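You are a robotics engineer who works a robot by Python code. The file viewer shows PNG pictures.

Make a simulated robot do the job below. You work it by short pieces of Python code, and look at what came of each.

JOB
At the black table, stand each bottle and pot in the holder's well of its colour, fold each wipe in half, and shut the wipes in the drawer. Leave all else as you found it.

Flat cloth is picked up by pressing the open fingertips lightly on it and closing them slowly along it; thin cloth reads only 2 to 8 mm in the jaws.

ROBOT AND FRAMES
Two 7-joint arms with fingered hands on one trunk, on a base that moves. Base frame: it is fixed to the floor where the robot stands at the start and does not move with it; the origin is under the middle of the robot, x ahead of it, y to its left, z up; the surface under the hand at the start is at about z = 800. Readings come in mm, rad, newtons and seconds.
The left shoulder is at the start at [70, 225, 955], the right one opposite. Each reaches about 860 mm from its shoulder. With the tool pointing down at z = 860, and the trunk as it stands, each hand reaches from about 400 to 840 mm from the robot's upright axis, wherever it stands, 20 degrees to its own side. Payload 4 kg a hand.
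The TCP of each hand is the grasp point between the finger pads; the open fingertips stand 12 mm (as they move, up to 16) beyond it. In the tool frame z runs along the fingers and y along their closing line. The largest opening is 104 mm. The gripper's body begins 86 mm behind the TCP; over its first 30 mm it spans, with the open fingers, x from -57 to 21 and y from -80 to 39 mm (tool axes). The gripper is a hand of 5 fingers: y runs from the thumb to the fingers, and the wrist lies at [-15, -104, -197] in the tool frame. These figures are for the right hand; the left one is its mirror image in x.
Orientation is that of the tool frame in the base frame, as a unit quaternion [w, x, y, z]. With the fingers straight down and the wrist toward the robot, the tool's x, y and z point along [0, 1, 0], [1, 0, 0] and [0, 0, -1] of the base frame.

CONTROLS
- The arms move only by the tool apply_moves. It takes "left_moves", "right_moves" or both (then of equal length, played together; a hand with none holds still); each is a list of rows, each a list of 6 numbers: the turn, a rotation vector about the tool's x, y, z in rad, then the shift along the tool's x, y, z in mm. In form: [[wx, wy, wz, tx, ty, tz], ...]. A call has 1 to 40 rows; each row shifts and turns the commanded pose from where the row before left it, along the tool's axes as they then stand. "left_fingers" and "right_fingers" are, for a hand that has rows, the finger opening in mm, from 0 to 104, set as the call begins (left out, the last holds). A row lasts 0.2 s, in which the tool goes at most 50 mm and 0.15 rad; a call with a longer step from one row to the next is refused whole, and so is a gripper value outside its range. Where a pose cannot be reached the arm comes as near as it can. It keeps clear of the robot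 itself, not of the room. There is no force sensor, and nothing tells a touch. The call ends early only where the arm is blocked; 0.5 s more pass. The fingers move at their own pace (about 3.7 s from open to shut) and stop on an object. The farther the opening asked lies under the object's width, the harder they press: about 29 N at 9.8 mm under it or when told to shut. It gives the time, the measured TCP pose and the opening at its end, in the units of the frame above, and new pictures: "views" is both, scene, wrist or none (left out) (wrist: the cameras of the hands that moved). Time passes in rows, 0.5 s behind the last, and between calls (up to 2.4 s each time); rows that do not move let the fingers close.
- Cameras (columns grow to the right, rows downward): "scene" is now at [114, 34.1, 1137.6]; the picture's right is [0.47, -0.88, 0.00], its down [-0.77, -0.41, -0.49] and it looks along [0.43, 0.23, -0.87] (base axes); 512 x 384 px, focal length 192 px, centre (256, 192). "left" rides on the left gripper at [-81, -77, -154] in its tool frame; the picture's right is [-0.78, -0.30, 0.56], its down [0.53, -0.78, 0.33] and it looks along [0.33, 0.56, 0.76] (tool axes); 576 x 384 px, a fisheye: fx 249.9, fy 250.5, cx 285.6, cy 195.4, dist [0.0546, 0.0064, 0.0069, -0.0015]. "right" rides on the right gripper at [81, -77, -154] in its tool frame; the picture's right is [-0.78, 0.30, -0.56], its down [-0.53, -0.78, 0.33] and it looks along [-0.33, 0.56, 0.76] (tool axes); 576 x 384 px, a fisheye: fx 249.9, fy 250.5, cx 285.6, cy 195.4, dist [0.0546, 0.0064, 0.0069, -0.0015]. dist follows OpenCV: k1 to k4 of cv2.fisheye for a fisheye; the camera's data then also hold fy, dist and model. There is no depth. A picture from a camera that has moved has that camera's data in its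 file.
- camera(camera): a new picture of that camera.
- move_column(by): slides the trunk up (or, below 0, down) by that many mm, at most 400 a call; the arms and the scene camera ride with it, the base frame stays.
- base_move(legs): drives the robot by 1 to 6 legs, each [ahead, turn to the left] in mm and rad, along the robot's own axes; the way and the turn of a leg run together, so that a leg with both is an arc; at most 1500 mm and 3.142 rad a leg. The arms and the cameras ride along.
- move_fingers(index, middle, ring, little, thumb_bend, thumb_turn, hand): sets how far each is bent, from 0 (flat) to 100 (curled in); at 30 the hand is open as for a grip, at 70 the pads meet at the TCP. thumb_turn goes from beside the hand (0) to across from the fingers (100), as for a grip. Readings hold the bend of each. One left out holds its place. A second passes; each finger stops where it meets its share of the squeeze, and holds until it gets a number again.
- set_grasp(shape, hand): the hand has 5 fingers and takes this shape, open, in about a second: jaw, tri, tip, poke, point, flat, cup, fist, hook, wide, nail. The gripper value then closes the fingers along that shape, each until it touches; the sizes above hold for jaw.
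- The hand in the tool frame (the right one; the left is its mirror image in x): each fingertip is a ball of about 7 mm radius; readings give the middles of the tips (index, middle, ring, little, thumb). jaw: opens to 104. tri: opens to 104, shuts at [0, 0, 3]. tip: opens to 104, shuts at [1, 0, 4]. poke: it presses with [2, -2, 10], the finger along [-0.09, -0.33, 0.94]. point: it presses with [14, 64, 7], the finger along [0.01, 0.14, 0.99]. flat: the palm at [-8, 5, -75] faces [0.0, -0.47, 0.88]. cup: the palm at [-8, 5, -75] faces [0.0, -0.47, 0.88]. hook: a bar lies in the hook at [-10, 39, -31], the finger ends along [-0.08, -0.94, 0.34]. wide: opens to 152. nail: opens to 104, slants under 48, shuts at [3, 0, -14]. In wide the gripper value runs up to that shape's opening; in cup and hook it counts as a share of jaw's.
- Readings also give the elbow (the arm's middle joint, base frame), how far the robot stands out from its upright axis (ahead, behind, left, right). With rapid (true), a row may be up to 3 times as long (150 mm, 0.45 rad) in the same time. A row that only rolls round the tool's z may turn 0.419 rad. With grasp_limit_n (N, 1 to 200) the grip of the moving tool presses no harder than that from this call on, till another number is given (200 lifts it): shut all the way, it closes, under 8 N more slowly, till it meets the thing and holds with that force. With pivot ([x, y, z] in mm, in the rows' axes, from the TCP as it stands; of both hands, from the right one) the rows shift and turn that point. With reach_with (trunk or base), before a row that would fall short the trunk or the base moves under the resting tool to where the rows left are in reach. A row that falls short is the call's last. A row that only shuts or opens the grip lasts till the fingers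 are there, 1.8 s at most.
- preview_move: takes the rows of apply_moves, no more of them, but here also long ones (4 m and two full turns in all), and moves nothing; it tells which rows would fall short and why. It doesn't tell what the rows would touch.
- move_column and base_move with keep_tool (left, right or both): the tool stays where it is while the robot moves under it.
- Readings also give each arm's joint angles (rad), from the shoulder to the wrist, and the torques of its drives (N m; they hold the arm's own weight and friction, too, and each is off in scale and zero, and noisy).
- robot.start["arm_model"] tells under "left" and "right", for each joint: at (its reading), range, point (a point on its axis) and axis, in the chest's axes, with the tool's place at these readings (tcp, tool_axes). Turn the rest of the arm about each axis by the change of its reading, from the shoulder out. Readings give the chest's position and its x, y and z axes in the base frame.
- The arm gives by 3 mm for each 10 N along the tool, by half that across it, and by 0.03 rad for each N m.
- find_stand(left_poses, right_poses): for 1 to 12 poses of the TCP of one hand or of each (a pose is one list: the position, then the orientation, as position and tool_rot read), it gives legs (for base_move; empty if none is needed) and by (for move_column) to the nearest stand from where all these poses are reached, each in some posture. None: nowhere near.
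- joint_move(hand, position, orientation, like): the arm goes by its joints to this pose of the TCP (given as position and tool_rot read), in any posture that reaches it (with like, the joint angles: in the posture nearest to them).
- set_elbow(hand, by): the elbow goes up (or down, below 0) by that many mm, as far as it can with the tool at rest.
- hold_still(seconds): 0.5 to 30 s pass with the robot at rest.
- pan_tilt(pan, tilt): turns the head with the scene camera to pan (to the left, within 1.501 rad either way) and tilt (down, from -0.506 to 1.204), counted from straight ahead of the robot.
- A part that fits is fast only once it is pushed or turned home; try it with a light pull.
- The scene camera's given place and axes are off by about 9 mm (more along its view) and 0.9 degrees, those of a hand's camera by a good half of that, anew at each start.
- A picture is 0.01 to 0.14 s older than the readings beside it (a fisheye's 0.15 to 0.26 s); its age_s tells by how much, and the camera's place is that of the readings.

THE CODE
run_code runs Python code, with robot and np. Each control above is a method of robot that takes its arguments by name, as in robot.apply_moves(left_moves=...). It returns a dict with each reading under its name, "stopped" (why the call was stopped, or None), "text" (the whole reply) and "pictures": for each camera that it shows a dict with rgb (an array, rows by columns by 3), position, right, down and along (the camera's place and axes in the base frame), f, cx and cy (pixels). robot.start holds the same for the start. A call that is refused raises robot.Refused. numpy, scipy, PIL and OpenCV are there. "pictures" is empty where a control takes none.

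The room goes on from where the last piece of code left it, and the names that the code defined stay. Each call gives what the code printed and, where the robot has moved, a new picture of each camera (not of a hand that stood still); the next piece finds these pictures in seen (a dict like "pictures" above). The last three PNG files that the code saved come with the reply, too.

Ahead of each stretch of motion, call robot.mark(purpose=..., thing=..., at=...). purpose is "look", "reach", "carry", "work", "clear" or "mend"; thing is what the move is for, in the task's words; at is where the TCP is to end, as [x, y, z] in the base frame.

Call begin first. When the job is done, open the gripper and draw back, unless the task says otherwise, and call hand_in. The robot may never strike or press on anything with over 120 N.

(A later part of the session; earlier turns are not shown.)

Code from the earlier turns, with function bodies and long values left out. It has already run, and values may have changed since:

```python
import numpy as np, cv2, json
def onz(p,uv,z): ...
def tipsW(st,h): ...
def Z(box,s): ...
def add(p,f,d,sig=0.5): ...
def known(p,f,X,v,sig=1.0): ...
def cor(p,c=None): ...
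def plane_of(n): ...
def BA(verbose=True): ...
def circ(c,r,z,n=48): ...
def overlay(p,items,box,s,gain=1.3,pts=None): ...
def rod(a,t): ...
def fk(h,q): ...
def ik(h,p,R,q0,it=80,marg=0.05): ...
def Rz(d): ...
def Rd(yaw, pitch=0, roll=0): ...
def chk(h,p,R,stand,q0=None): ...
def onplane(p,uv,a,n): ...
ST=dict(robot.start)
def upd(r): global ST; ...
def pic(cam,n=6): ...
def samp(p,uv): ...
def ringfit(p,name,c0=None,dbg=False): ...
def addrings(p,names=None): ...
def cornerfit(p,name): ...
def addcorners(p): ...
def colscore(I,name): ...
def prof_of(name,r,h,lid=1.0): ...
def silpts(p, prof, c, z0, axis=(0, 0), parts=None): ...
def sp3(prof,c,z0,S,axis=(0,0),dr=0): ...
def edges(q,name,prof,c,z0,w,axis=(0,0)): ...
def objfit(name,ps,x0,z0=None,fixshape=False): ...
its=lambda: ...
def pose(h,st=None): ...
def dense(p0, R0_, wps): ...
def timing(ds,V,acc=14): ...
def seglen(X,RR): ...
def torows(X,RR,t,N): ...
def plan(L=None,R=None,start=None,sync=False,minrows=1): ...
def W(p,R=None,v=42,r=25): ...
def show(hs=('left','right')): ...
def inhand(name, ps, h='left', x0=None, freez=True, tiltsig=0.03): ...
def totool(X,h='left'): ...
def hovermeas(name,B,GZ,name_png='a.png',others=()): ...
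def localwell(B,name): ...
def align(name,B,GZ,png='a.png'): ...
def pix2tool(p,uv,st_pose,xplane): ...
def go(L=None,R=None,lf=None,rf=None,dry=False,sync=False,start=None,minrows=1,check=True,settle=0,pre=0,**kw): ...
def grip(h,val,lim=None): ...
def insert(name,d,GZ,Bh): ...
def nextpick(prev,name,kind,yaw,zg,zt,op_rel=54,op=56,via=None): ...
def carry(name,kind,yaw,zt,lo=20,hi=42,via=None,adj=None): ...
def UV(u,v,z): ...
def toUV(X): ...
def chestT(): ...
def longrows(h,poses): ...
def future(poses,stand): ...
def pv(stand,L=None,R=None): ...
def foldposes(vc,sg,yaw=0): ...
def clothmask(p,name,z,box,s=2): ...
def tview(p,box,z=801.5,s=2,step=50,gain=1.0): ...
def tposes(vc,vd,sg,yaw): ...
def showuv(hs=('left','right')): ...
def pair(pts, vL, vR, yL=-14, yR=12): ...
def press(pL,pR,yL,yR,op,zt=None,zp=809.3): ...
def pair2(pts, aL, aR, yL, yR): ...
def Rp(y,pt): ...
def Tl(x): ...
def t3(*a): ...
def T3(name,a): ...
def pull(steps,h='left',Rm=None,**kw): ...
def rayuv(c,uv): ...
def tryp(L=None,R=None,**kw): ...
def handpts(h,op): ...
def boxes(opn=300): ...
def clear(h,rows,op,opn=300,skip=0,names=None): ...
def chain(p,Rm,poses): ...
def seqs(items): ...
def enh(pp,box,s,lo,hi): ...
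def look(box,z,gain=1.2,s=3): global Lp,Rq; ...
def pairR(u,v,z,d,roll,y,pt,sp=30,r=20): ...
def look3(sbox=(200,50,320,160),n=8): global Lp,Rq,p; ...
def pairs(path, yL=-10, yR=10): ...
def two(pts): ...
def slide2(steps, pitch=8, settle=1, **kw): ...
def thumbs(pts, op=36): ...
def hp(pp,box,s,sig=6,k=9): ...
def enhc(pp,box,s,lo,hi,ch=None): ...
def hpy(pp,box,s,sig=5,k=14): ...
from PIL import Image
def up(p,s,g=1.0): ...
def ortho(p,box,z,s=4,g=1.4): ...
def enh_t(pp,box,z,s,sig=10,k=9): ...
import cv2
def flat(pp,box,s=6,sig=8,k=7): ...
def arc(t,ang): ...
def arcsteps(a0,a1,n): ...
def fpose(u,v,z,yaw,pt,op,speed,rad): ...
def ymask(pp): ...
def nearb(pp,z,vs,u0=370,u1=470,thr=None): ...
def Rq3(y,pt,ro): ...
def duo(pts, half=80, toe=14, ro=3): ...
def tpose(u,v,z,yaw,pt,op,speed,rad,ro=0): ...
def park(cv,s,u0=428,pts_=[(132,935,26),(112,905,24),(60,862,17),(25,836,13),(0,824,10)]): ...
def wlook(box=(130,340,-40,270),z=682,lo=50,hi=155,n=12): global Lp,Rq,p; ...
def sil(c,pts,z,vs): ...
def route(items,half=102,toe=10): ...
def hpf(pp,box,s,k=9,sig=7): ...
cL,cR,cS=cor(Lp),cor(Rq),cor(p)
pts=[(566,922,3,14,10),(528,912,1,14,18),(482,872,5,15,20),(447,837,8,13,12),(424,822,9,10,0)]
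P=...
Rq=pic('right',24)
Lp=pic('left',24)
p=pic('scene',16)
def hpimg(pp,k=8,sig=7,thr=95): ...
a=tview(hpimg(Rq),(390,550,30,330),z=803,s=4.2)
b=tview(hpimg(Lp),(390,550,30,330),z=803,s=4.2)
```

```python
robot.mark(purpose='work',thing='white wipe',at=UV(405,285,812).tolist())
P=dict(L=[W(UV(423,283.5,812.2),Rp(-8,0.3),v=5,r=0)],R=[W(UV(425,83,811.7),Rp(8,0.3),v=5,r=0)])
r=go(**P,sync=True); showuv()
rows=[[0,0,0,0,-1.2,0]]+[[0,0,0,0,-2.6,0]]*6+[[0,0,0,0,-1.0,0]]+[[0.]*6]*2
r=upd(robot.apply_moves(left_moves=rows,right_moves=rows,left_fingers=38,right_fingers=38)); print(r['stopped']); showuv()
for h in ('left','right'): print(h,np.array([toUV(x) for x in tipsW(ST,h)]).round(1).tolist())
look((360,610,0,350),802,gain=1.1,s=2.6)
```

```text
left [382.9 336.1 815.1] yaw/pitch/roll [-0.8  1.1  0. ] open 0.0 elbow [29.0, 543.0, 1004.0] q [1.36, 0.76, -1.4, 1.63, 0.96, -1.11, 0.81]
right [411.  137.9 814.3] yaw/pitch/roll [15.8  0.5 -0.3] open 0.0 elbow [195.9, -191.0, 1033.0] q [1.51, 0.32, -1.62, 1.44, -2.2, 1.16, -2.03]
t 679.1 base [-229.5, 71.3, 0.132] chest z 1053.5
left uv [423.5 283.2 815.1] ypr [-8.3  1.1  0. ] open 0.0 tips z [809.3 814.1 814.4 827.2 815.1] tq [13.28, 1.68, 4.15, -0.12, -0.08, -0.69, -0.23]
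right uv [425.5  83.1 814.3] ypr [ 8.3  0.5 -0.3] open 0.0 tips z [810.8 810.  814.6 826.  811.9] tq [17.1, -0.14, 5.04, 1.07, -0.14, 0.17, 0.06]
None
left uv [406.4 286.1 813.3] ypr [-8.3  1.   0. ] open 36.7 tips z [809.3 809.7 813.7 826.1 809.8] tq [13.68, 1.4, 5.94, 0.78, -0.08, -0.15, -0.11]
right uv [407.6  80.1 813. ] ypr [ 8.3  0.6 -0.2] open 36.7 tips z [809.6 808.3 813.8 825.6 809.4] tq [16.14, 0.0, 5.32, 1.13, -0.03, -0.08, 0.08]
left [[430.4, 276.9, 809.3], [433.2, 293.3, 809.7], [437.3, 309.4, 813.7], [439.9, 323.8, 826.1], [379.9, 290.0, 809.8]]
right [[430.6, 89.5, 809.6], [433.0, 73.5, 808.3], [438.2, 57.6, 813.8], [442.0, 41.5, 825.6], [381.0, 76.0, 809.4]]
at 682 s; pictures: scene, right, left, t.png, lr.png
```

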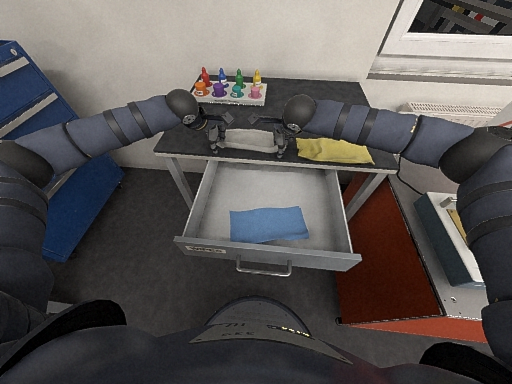

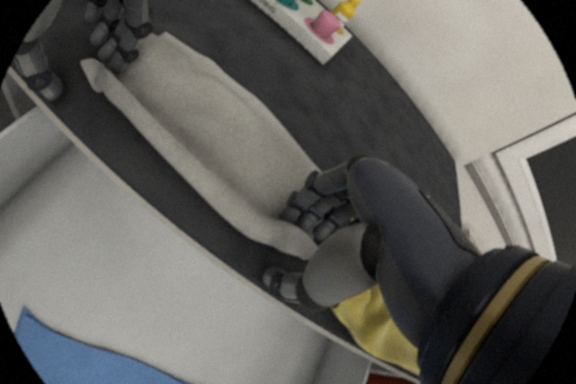

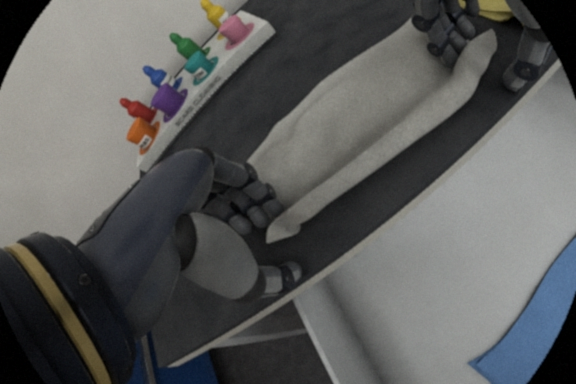

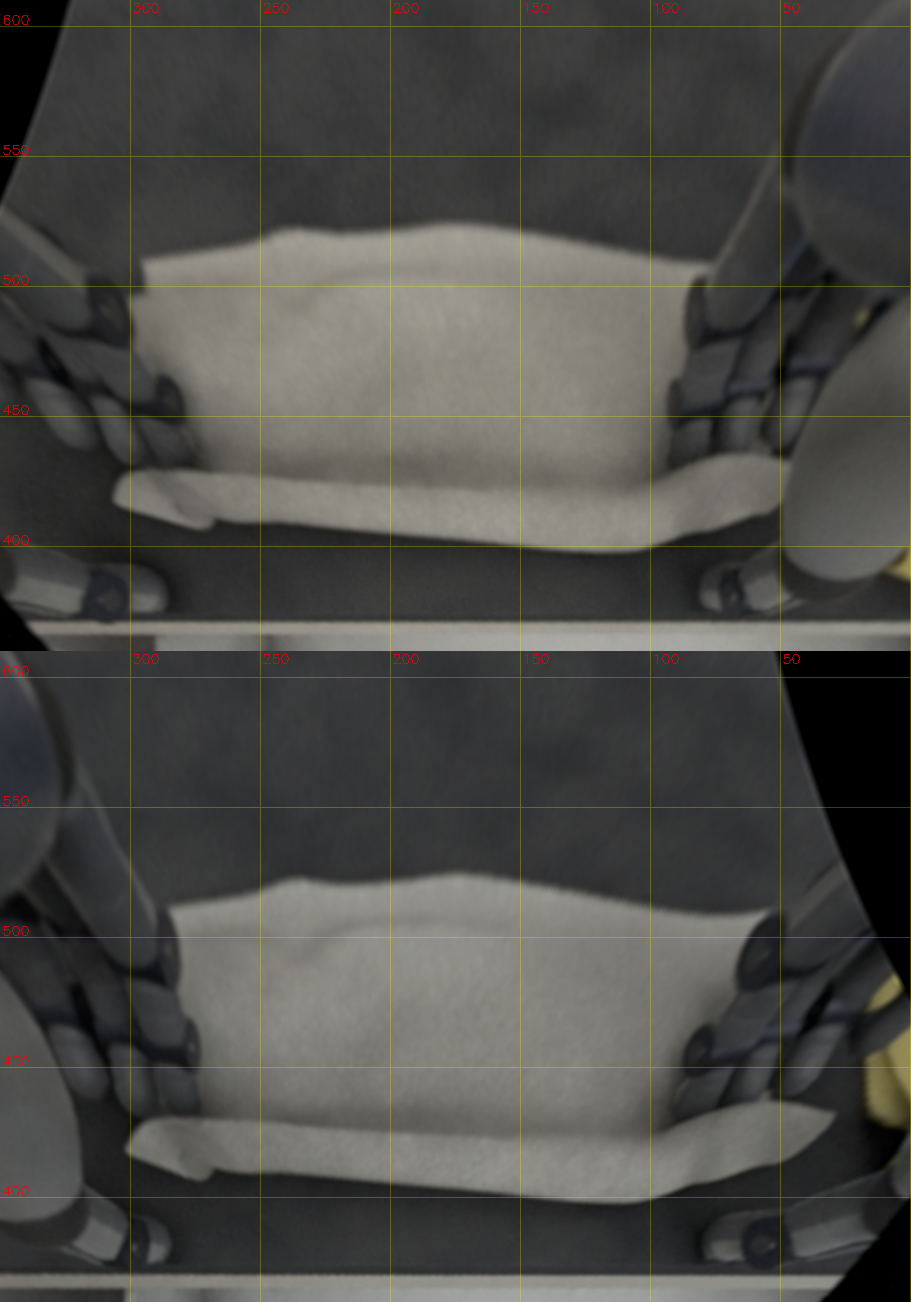

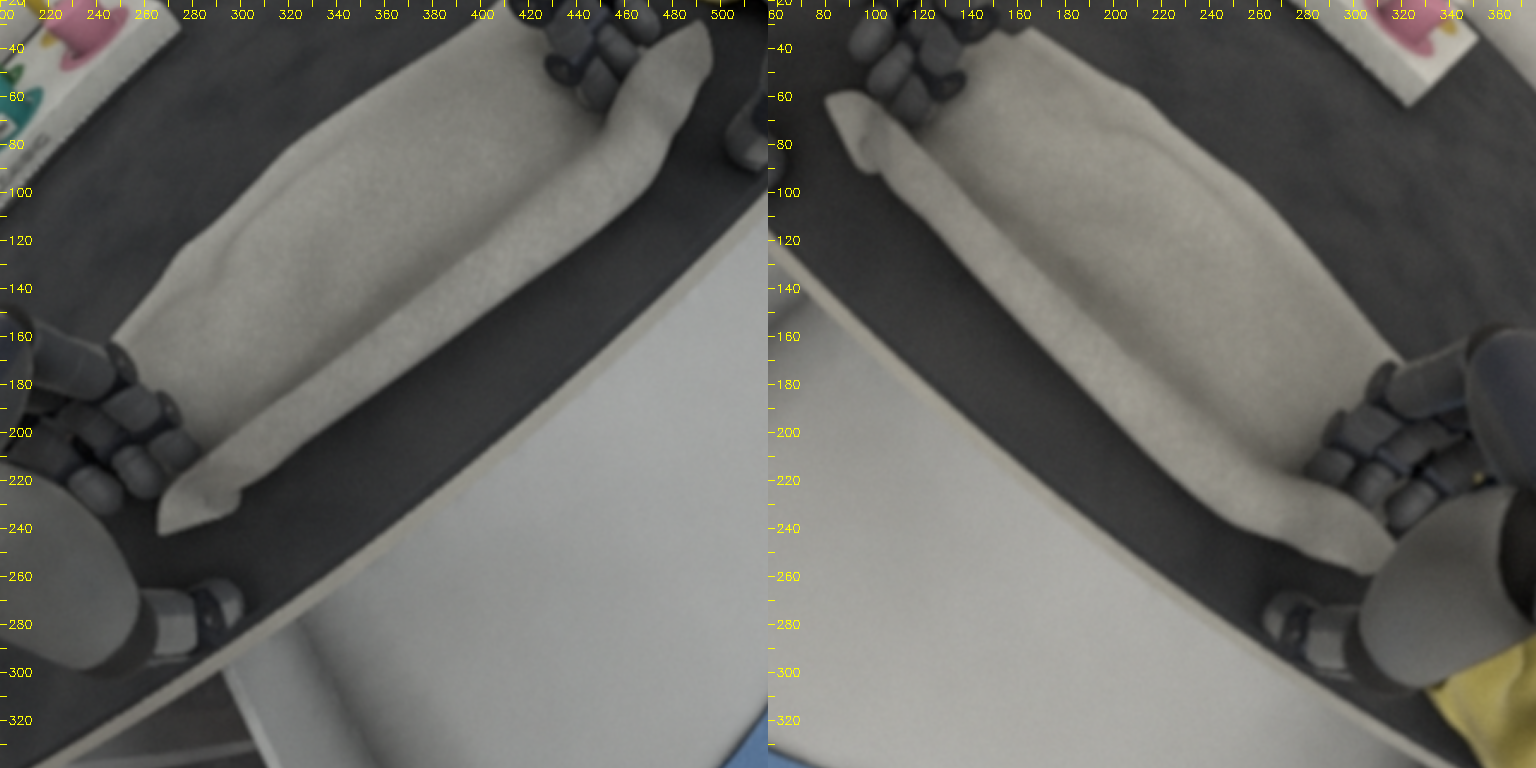

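```python
Rq=pic('right',24); Lp=pic('left',24); p=pic('scene',16)
cL,cR,cS=cor(Lp),cor(Rq),cor(p)
T3('left tip',[(cL,(266,242)),(cR,(80,60))])
T3('flap',[(cL,(299.5,230)),(cR,(100,91.5))])
a=np.hstack([enhc(Lp,(250,180,330,250),10,70,150),enhc(Rq,(68,45,148,115),10,70,150)])
b=np.hstack([enhc(Lp,(430,20,510,90),10,70,150),enhc(Rq,(250,200,330,270),10,70,150)])
Image.fromarray(np.vstack([a,b])).save('lr2.png')
Image.fromarray(enhc(p,(200,118,300,162),15,70,200)).save('s.png')
```

```text
left tip [409.8 294.7 815.2] [[-0.1, -0.1], [-0.1, 0.1]]
flap [412.7 273.7 793.8] [[-0.7, -0.7], [-0.6, 0.9]]
at 682 s; pictures: lr2.png, s.png
```

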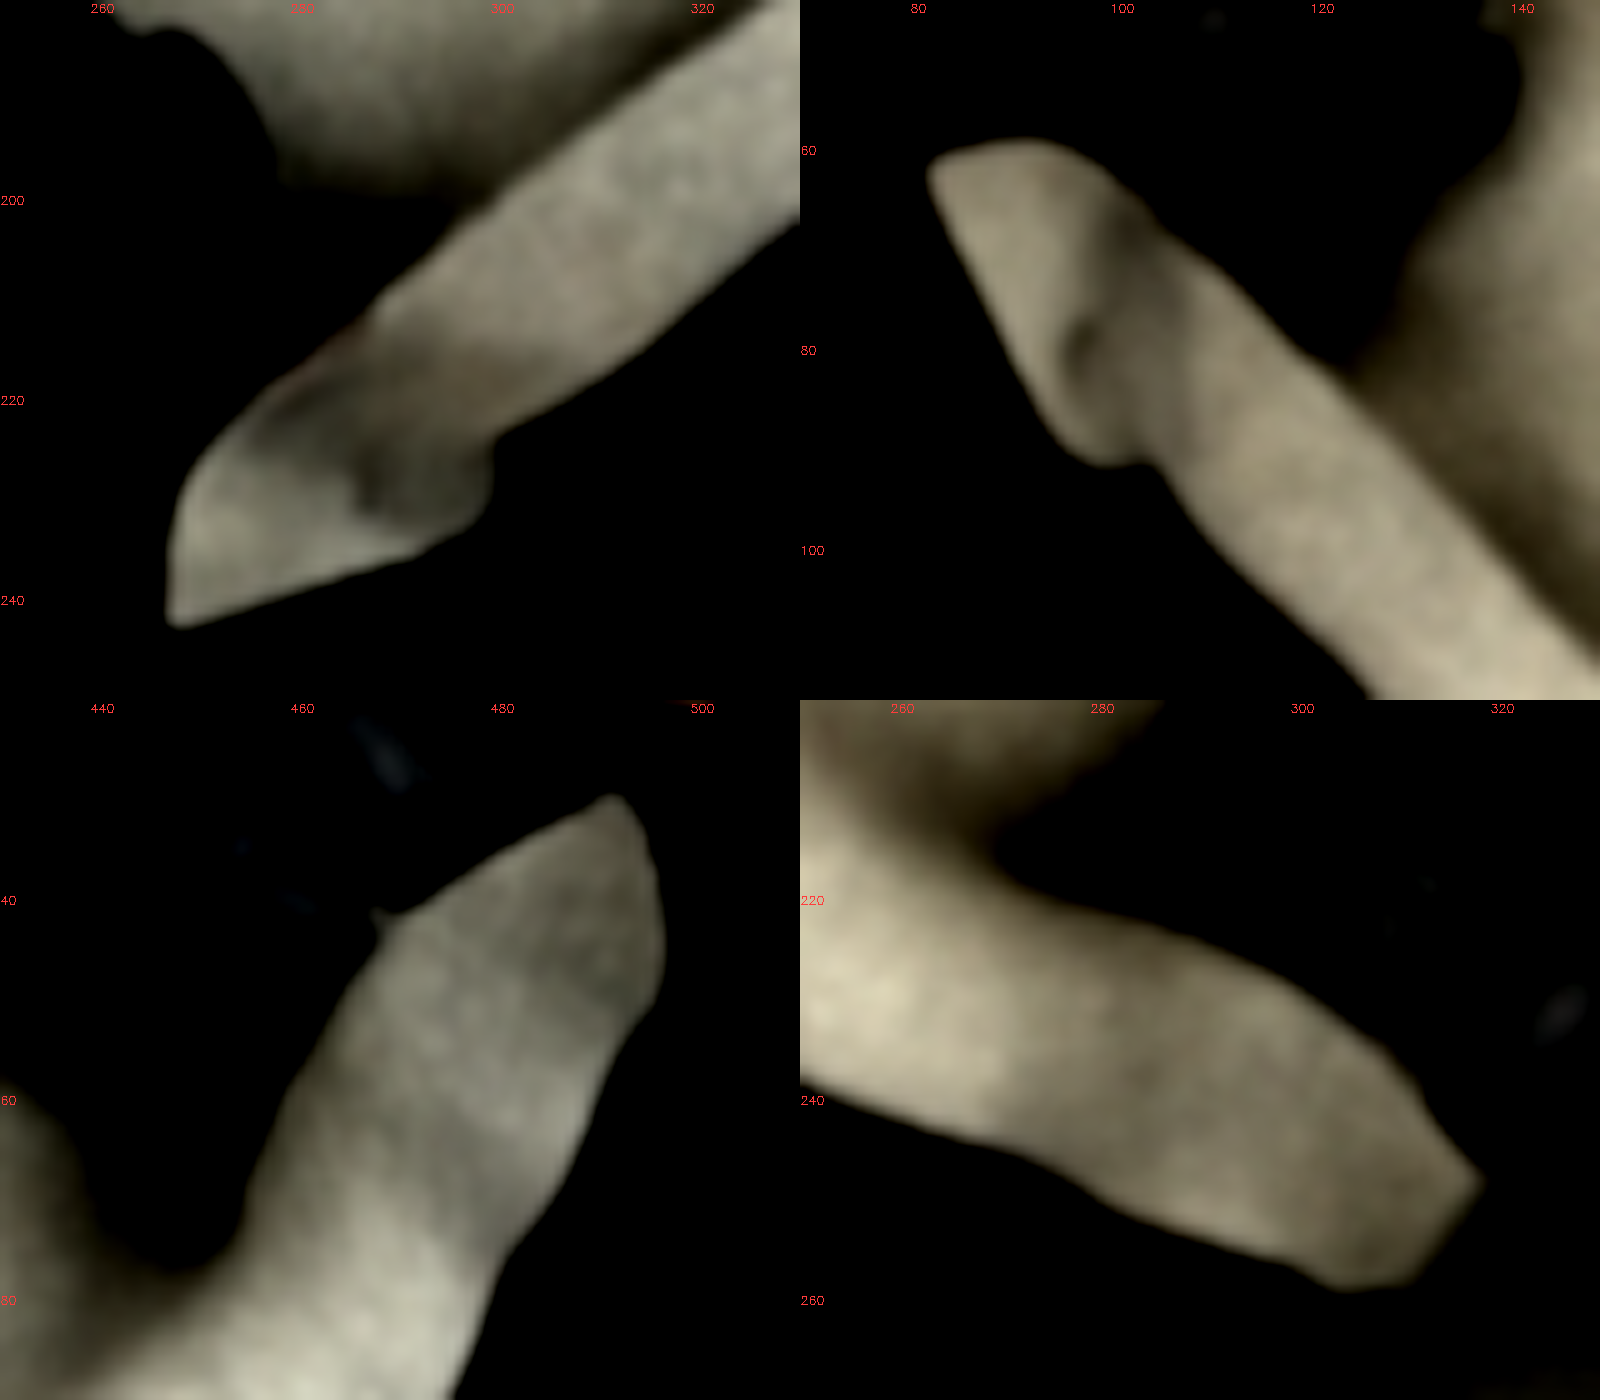

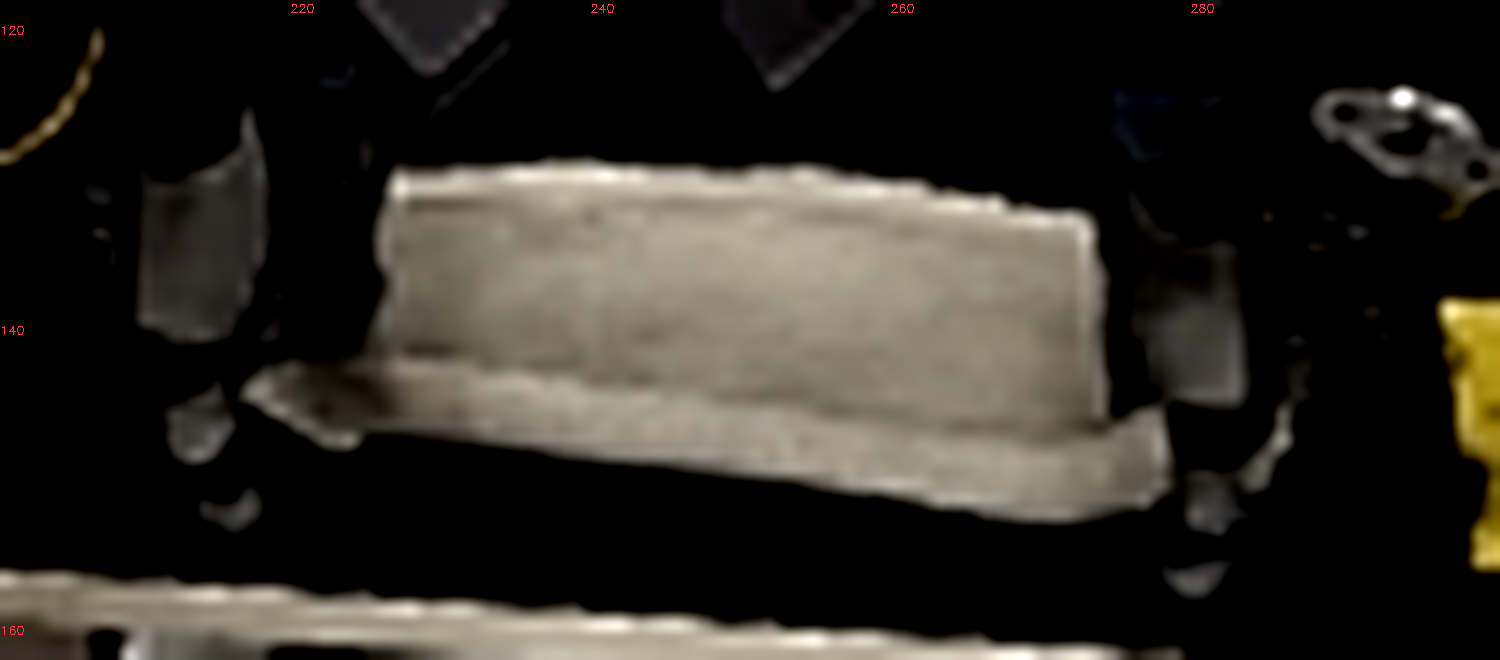

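```python
robot.mark(purpose='work',thing='white wipe',at=UV(421,284,813).tolist())
rows=[[0,0,0,0,2.1,0]]*7+[[0.]*6]*3
r=upd(robot.apply_moves(left_moves=rows,right_moves=rows,left_fingers=0,right_fingers=0,grasp_limit_n=25)); print(r['stopped']); showuv()
print(ST['left_fingertips'],ST['right_fingertips'])
look((360,610,0,350),802,gain=1.1,s=2.6)
```

```text
None
left uv [419.2 283.5 814.3] ypr [-8.3  0.8 -0.2] open 0.0 tips z [809.6 809.8 813.7 825.6 810.7] tq [14.35, 2.02, 6.32, 0.56, -0.58, 0.25, -0.06]
right uv [420.4  82.9 814. ] ypr [ 8.3  0.4 -0.3] open 0.0 tips z [810.3 809.5 814.5 826.8 809.5] tq [16.73, 0.97, 4.71, 0.1, -0.45, 0.06, 0.09]
[[-8.0, 5.1, 4.8], [12.9, 0.9, 4.5], [28.1, -0.7, 0.5], [43.3, 2.4, -11.4], [-0.4, -3.1, 3.6]] [[7.1, 3.0, 3.7], [-11.0, 6.3, 4.6], [-27.1, 0.8, -0.4], [-43.5, 1.9, -12.6], [1.0, -10.9, 4.4]]
at 684 s; pictures: scene, right, left, t.png, lr.png
```

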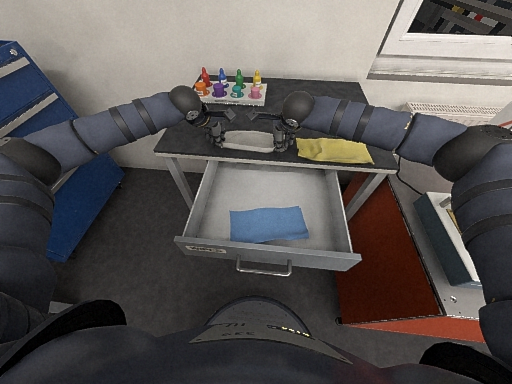

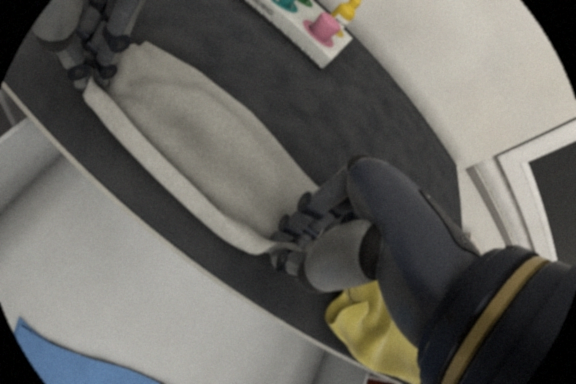

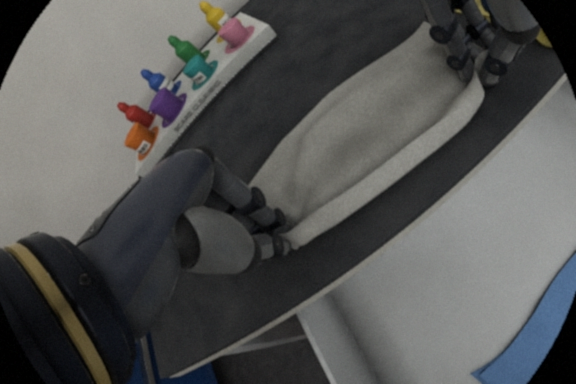

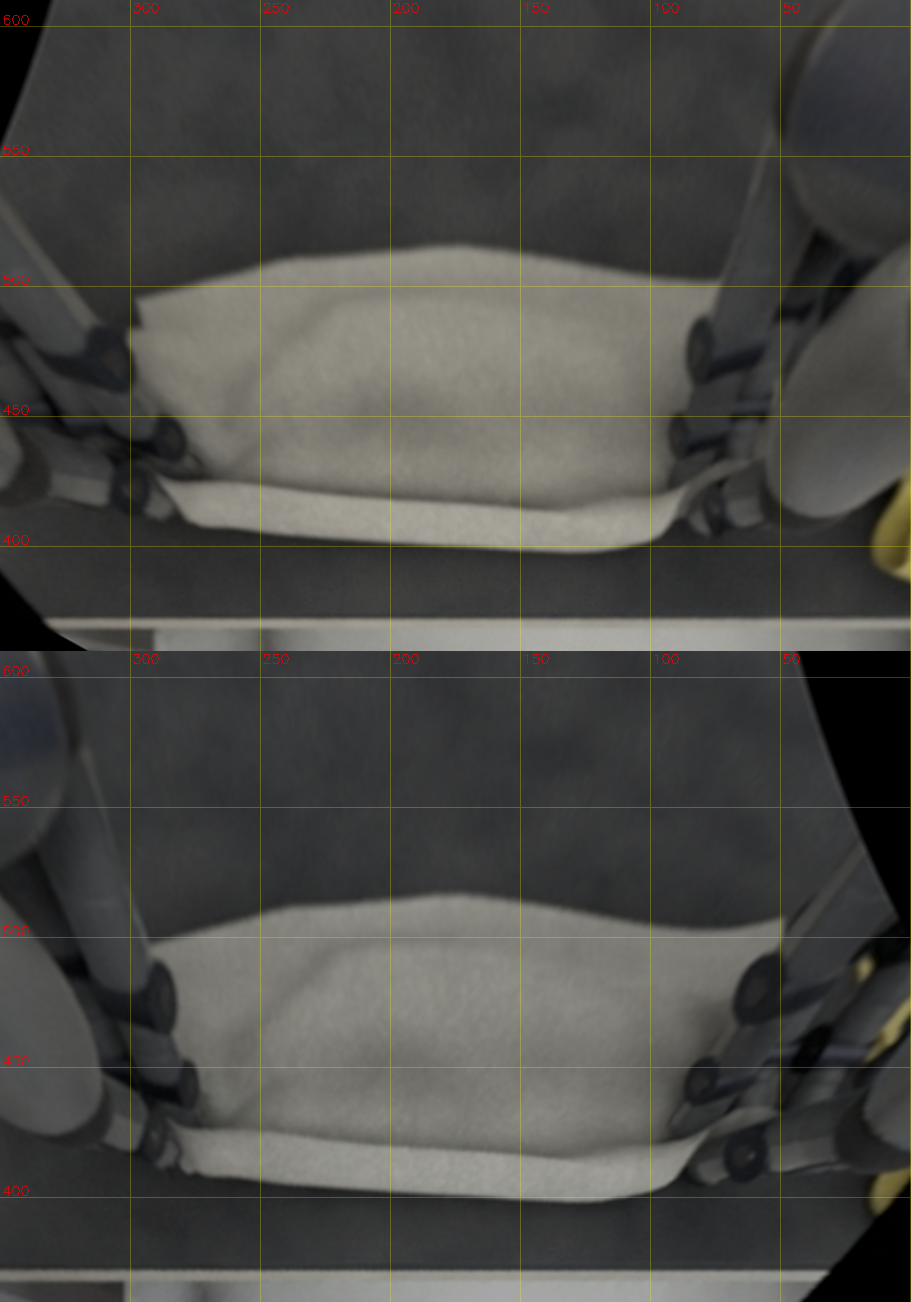

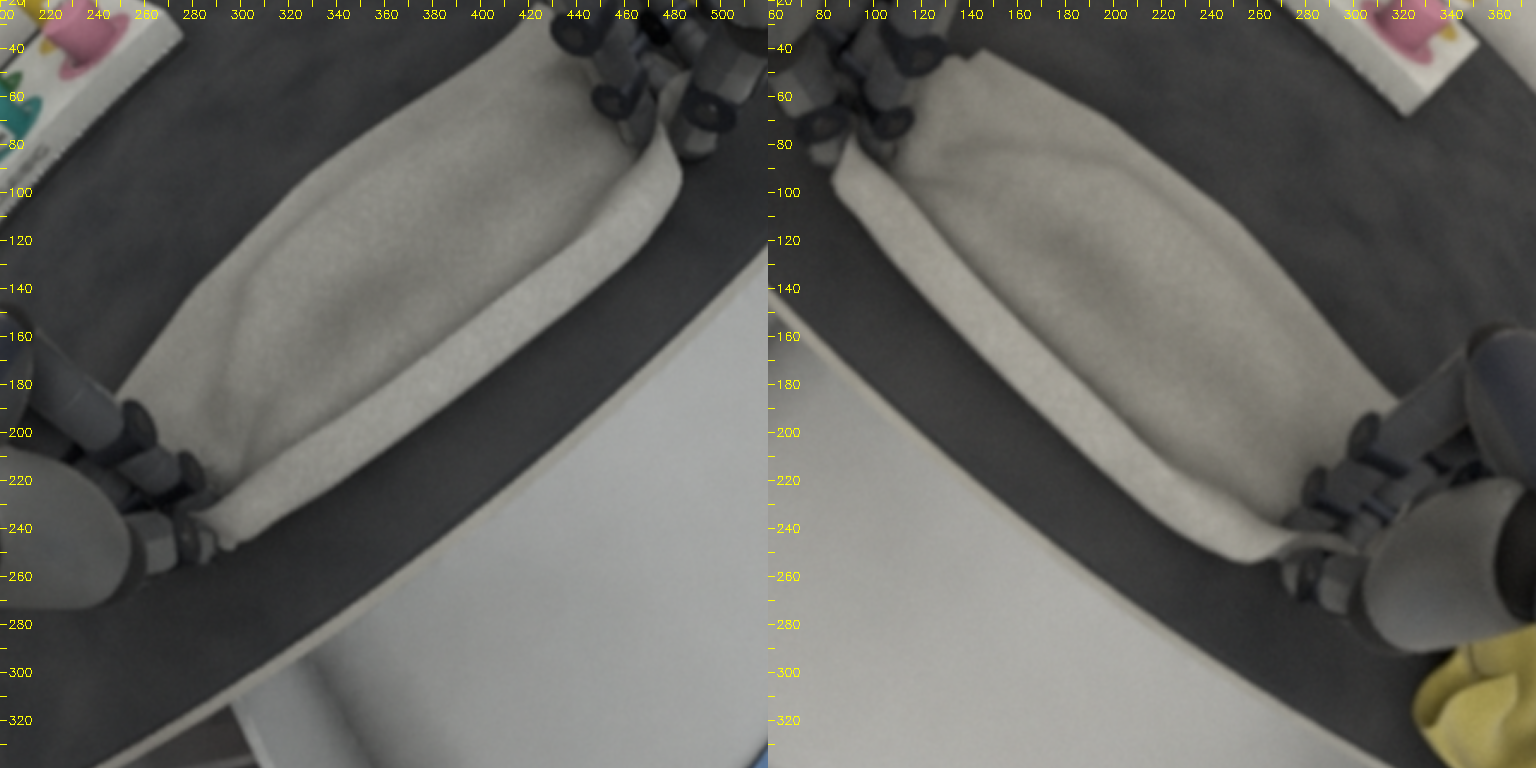

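```python
robot.mark(purpose='carry',thing='white wipe',at=UV(335,215,870).tolist())
g=2.0
P=duo([(418,183,842+g,0,3,12,14),(385,176,890+g,0,7,20,26),(335,115,872+g,0,10,20,0)],half=100.3,toe=8,ro=0)
print(tryp(**P,sync=True))
r=go(**P,sync=True,settle=2); showuv()
print(ST['left_fingertips'],ST['right_fingertips'])
Lp=pic('left',12); Rq=pic('right',12); p=pic('scene',10)
Image.fromarray(np.hstack([enhc(Lp,(220,20,560,384),2.3,50,170),enhc(Rq,(16,20,356,384),2.3,50,170)])).save('lr2.png')
Image.fromarray(enhc(p,(195,110,335,210),10,50,220)).save('s.png')
```

```text
(11, 'every row is in reach')
left [304.8 257.5 871.1] yaw/pitch/roll [-0.4  9.5  1.4] open 0.0 elbow [30.0, 545.0, 1018.0] q [1.41, 0.77, -1.4, 2.08, 0.74, -1.37, 1.2]
right [331.6  57.6 870.8] yaw/pitch/roll [15.3  9.7 -1.3] open 0.0 elbow [164.0, -296.0, 1060.0] q [1.59, 0.66, -1.62, 2.04, -2.37, 1.32, -1.79]
t 686.8 base [-229.5, 71.3, 0.132] chest z 1055.1
left uv [335.8 215.5 871.1] ypr [-7.9  9.5  1.4] open 0.0 tips z [866.9 867.1 871.2 883.8 867. ] tq [15.12, 0.58, 7.52, 0.22, -0.92, 0.22, 0.1]
right uv [336.3  13.8 870.8] ypr [ 7.8  9.7 -1.3] open 0.0 tips z [867.4 867.6 871.9 884.5 866. ] tq [16.23, -0.62, 6.1, 0.21, -0.74, -0.05, 0.05]
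[[-8.0, 6.0, 5.1], [12.9, 0.9, 4.5], [28.1, -0.7, 0.5], [43.3, 2.4, -11.4], [-0.4, -3.1, 3.6]] [[5.7, 3.8, 4.0], [-11.0, 6.3, 4.6], [-27.1, 0.8, -0.4], [-43.5, 1.9, -12.6], [0.4, -10.4, 3.1]]
at 690 s; pictures: scene, right, left, lr2.png, s.png
```

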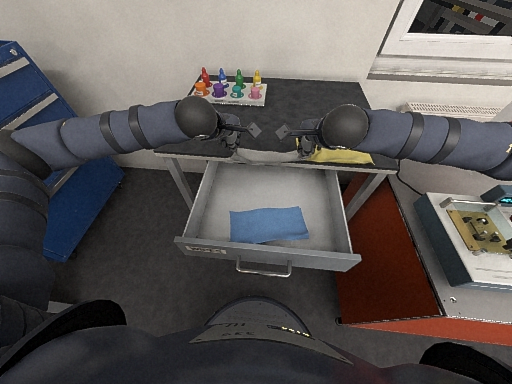

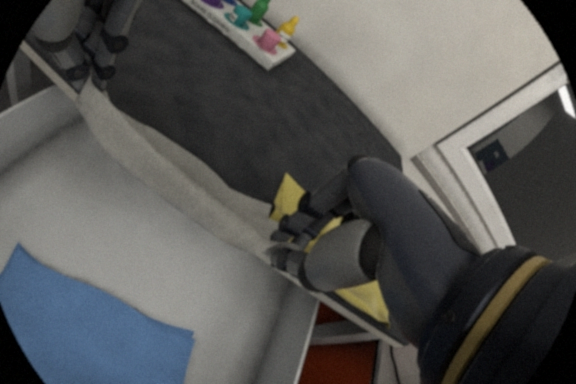

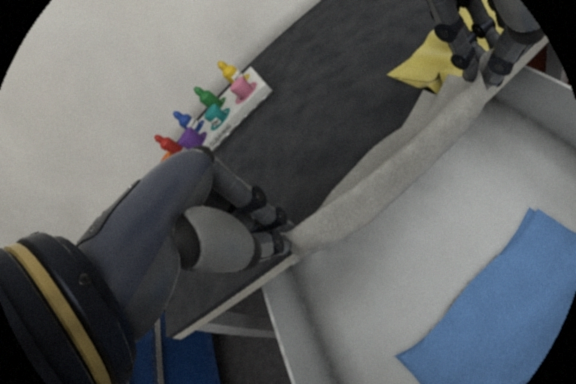

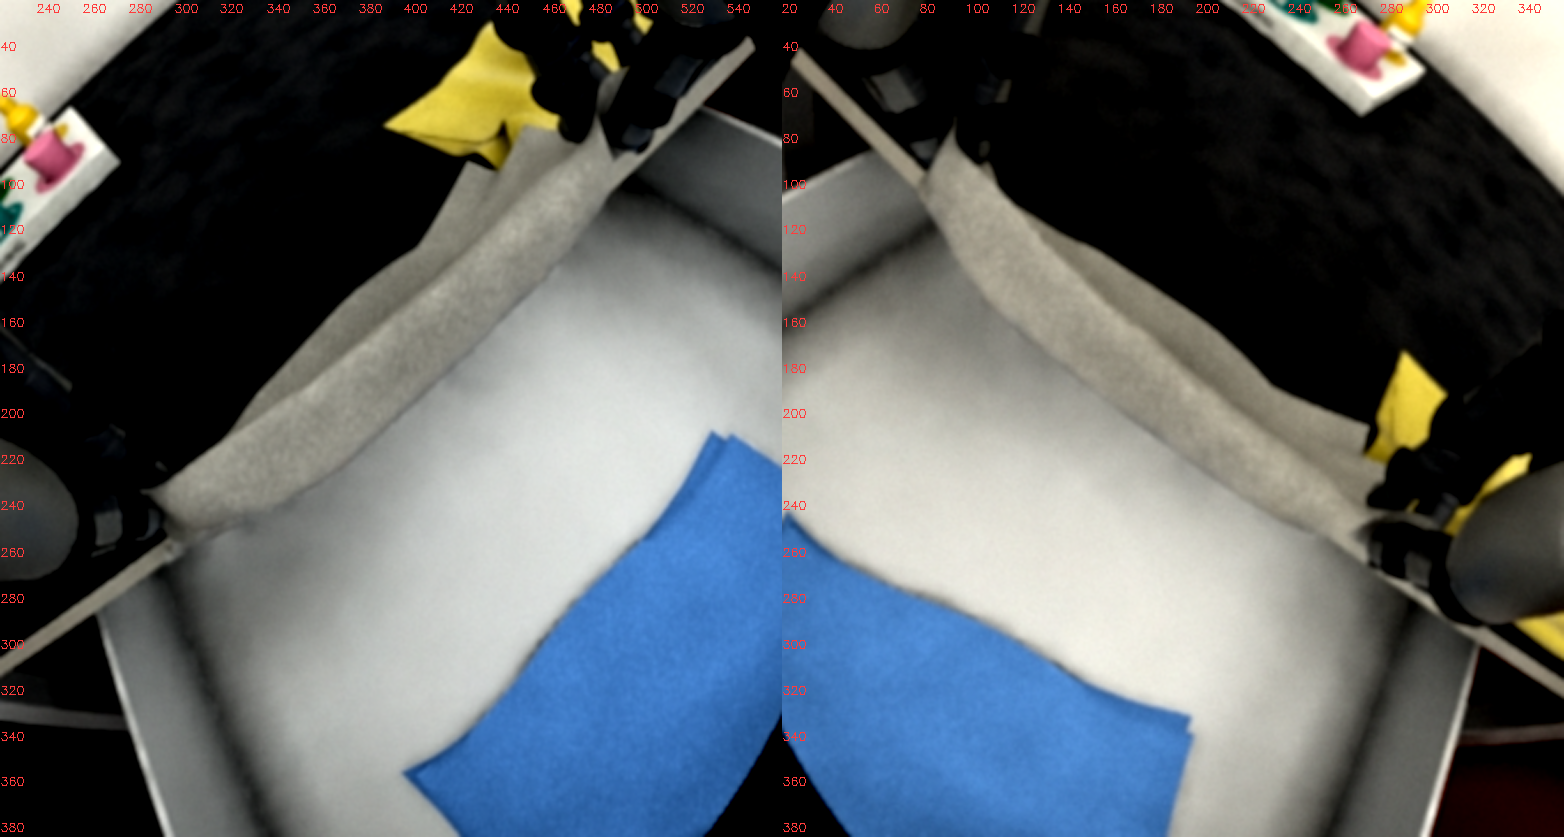

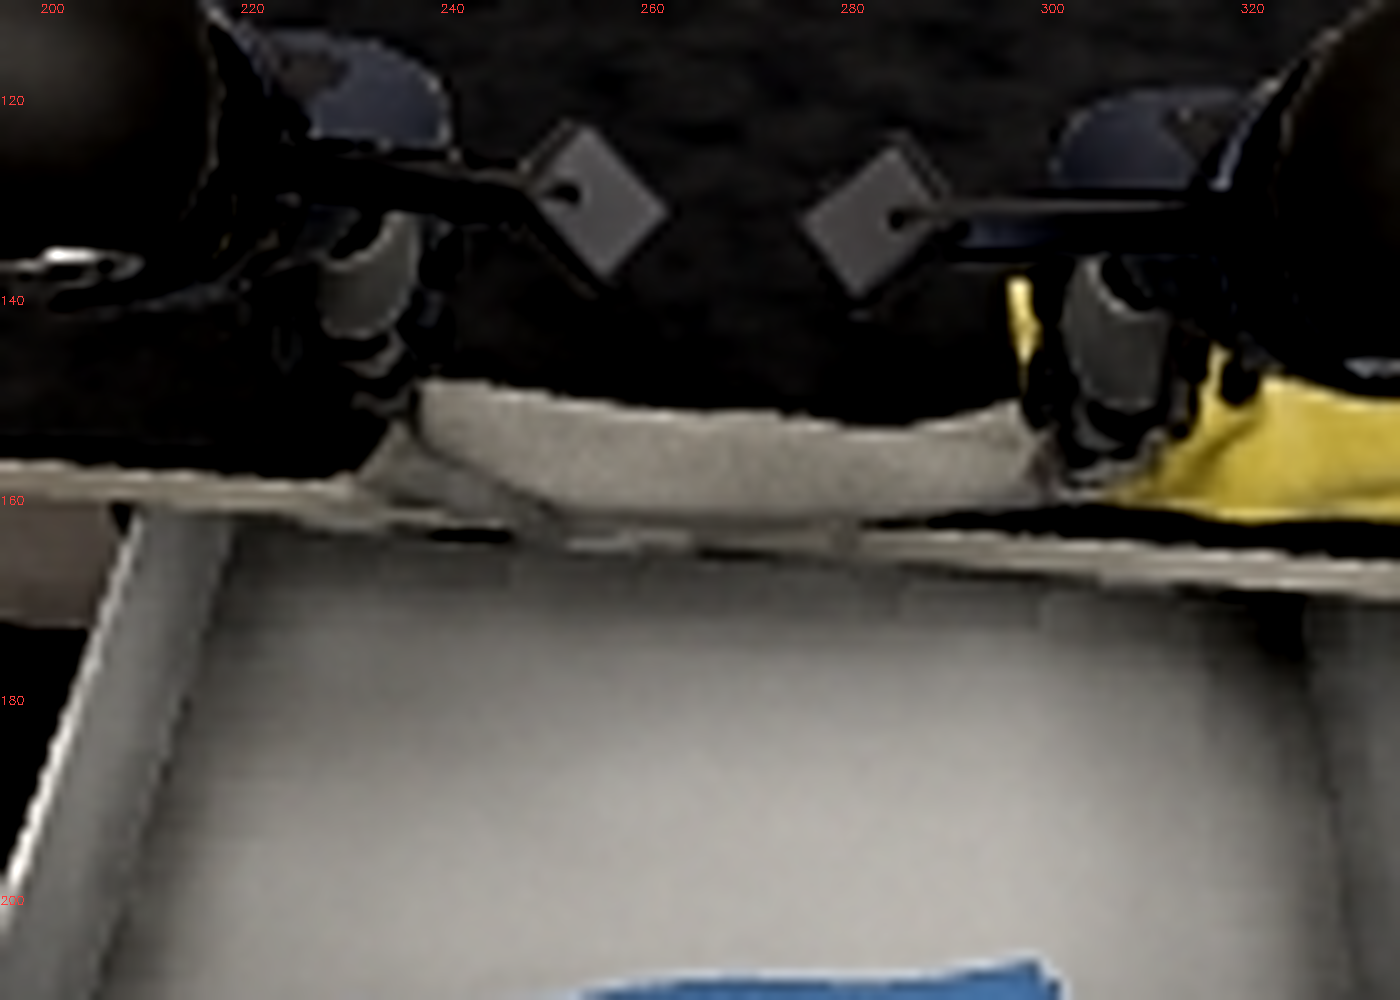

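```python
cL,cR,cS=cor(Lp),cor(Rq),cor(p)
T3('right corner a',[(cL,(422.5,90)),(cR,(270,205))])
for z in (800,815,830,845): print(z,toUV(onz(cL,np.array([446,74.]),z)))
Lp=pic('left',24); Rq=pic('right',24); p=pic('scene',20)
a=np.hstack([enhc(Lp,(400,50,500,140),8,40,150),enhc(Rq,(215,180,315,270),8,40,150)])
b=np.hstack([enhc(Lp,(270,200,370,280),8,40,150),enhc(Rq,(60,60,160,140),8,40,150)])
Image.fromarray(np.vstack([a,b])).save('lr2.png')
Image.fromarray(enhc(p,(220,135,320,175),16,40,190)).save('s.png')
```

```text
right corner a [416.   20.6 810.7] [[0.3, 0.3], [0.2, -0.3]]
800 [421.8 -21.4 800. ]
815 [407.3  -9.6 815. ]
830 [392.8   2.3 830. ]
845 [378.4  14.2 845. ]
at 697 s; pictures: lr2.png, s.png
```

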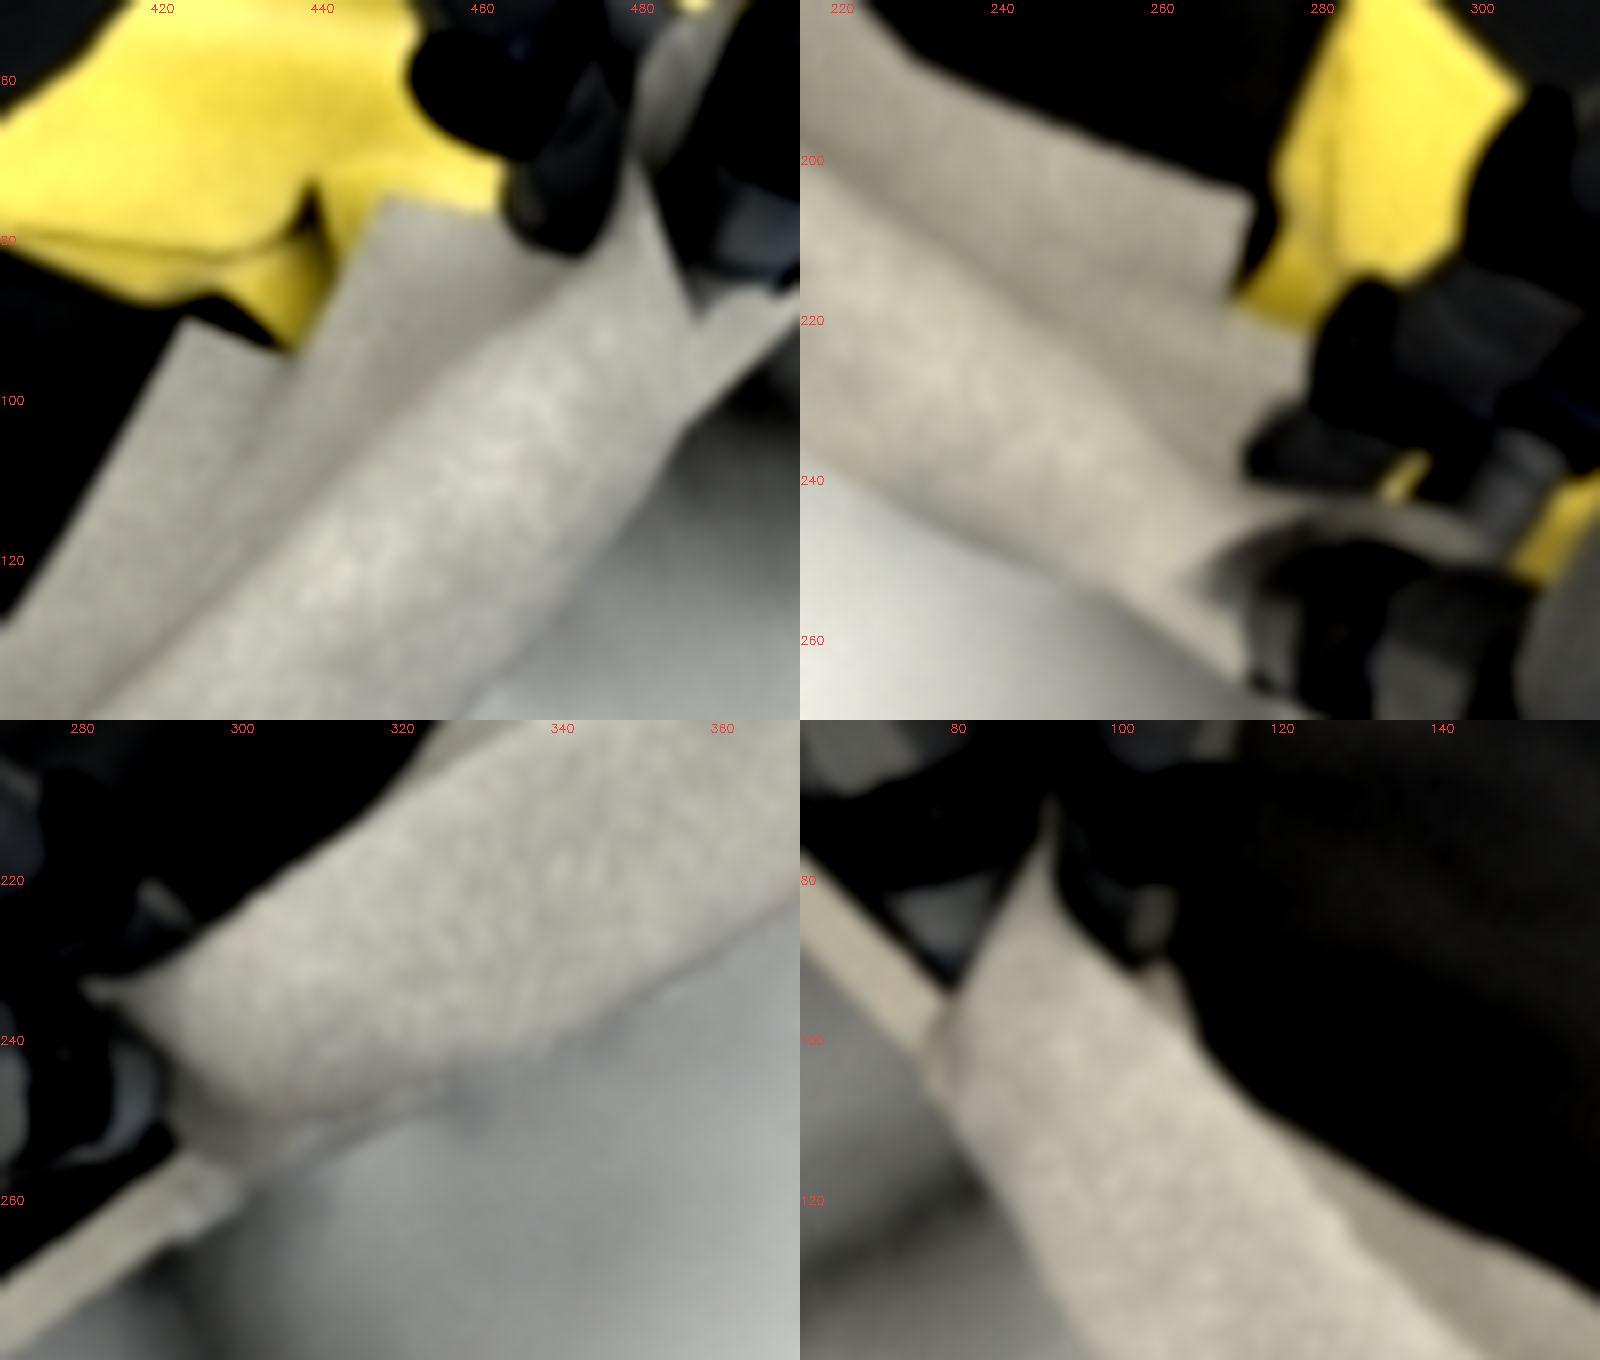

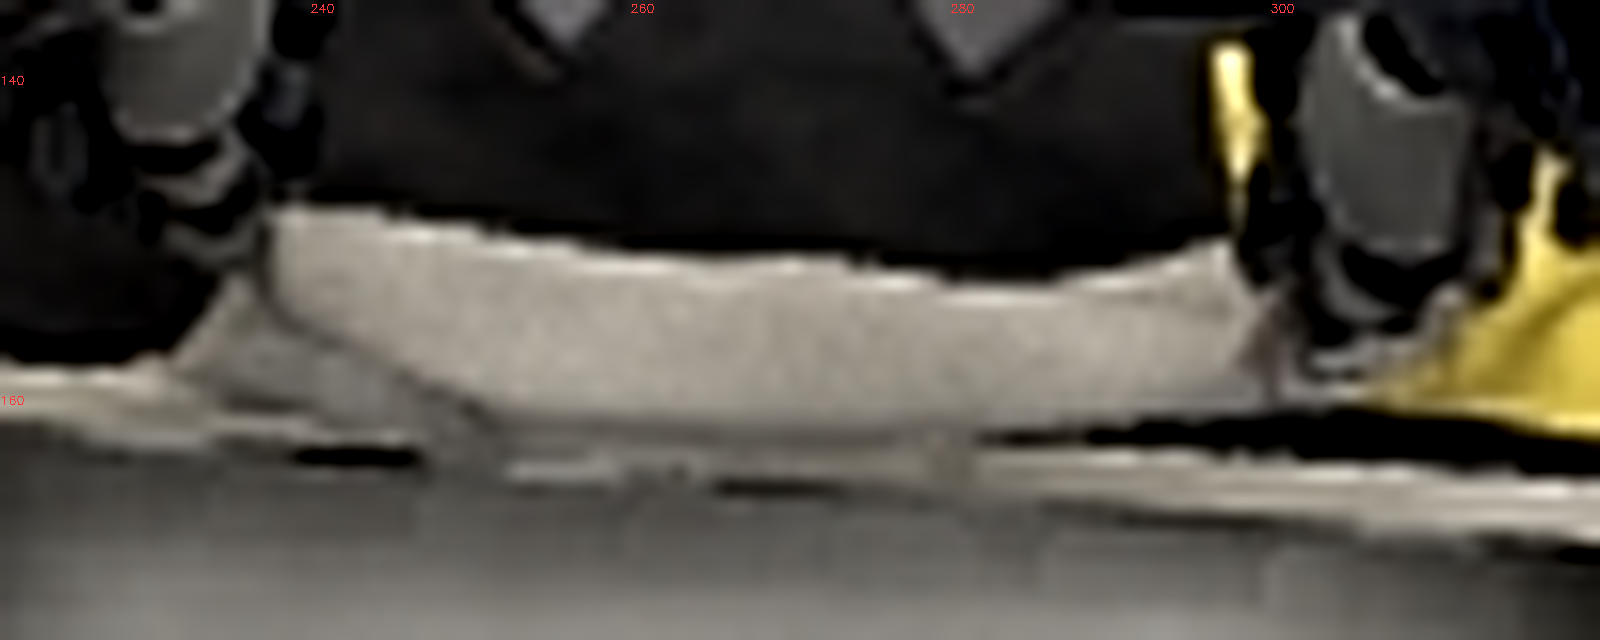

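```python
robot.mark(purpose='carry',thing='white wipe',at=UV(288,208,795).tolist())
P=duo([(296,110,850,0,9,16,20),(288,108,795,0,8,16,0)],half=100.6,toe=8,ro=0)
print(tryp(**P,sync=True))
r=go(**P,sync=True,settle=2); showuv()
print(ST['left_fingertips'],ST['right_fingertips'])
Lp=pic('left',12); Rq=pic('right',12); p=pic('scene',10)
Image.fromarray(np.hstack([enhc(Lp,(220,20,560,384),2.3,50,170),enhc(Rq,(16,20,356,384),2.3,50,170)])).save('lr2.png')
Image.fromarray(enhc(p,(205,140,335,230),11,60,200)).save('s.png')
```

```text
(7, 'every row is in reach')
left [259.  244.7 794.9] yaw/pitch/roll [-0.5  7.9  1. ] open 0.0 elbow [17.0, 548.0, 981.0] q [1.27, 0.79, -1.51, 2.19, 0.55, -1.37, 1.34]
right [285.1  45.2 795.4] yaw/pitch/roll [15.7  8.4 -1.2] open 0.0 elbow [155.0, -308.0, 1019.0] q [1.45, 0.7, -1.71, 2.17, -2.57, 1.34, -1.65]
t 699.5 base [-229.5, 71.3, 0.132] chest z 1053.5
left uv [288.7 208.8 794.9] ypr [-8.   7.9  1. ] open 0.0 tips z [790.5 790.8 794.8 807.3 790.9] tq [13.67, 0.75, 6.96, 1.34, -0.96, 0.11, 0.01]
right uv [288.6   7.6 795.4] ypr [ 8.2  8.4 -1.2] open 0.0 tips z [791.9 792.8 796.5 809.1 790.8] tq [13.87, -0.38, 5.87, 1.43, -0.8, 0.04, 0.18]
[[-8.0, 6.0, 5.1], [12.9, 0.9, 4.5], [28.1, -0.7, 0.5], [43.3, 2.4, -11.4], [-0.4, -3.1, 3.6]] [[5.7, 3.8, 4.0], [-11.1, 4.8, 3.6], [-27.1, 0.8, -0.4], [-43.5, 1.9, -12.6], [0.4, -10.4, 3.1]]
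at 702 s; pictures: scene, right, left, lr2.png, s.png
```

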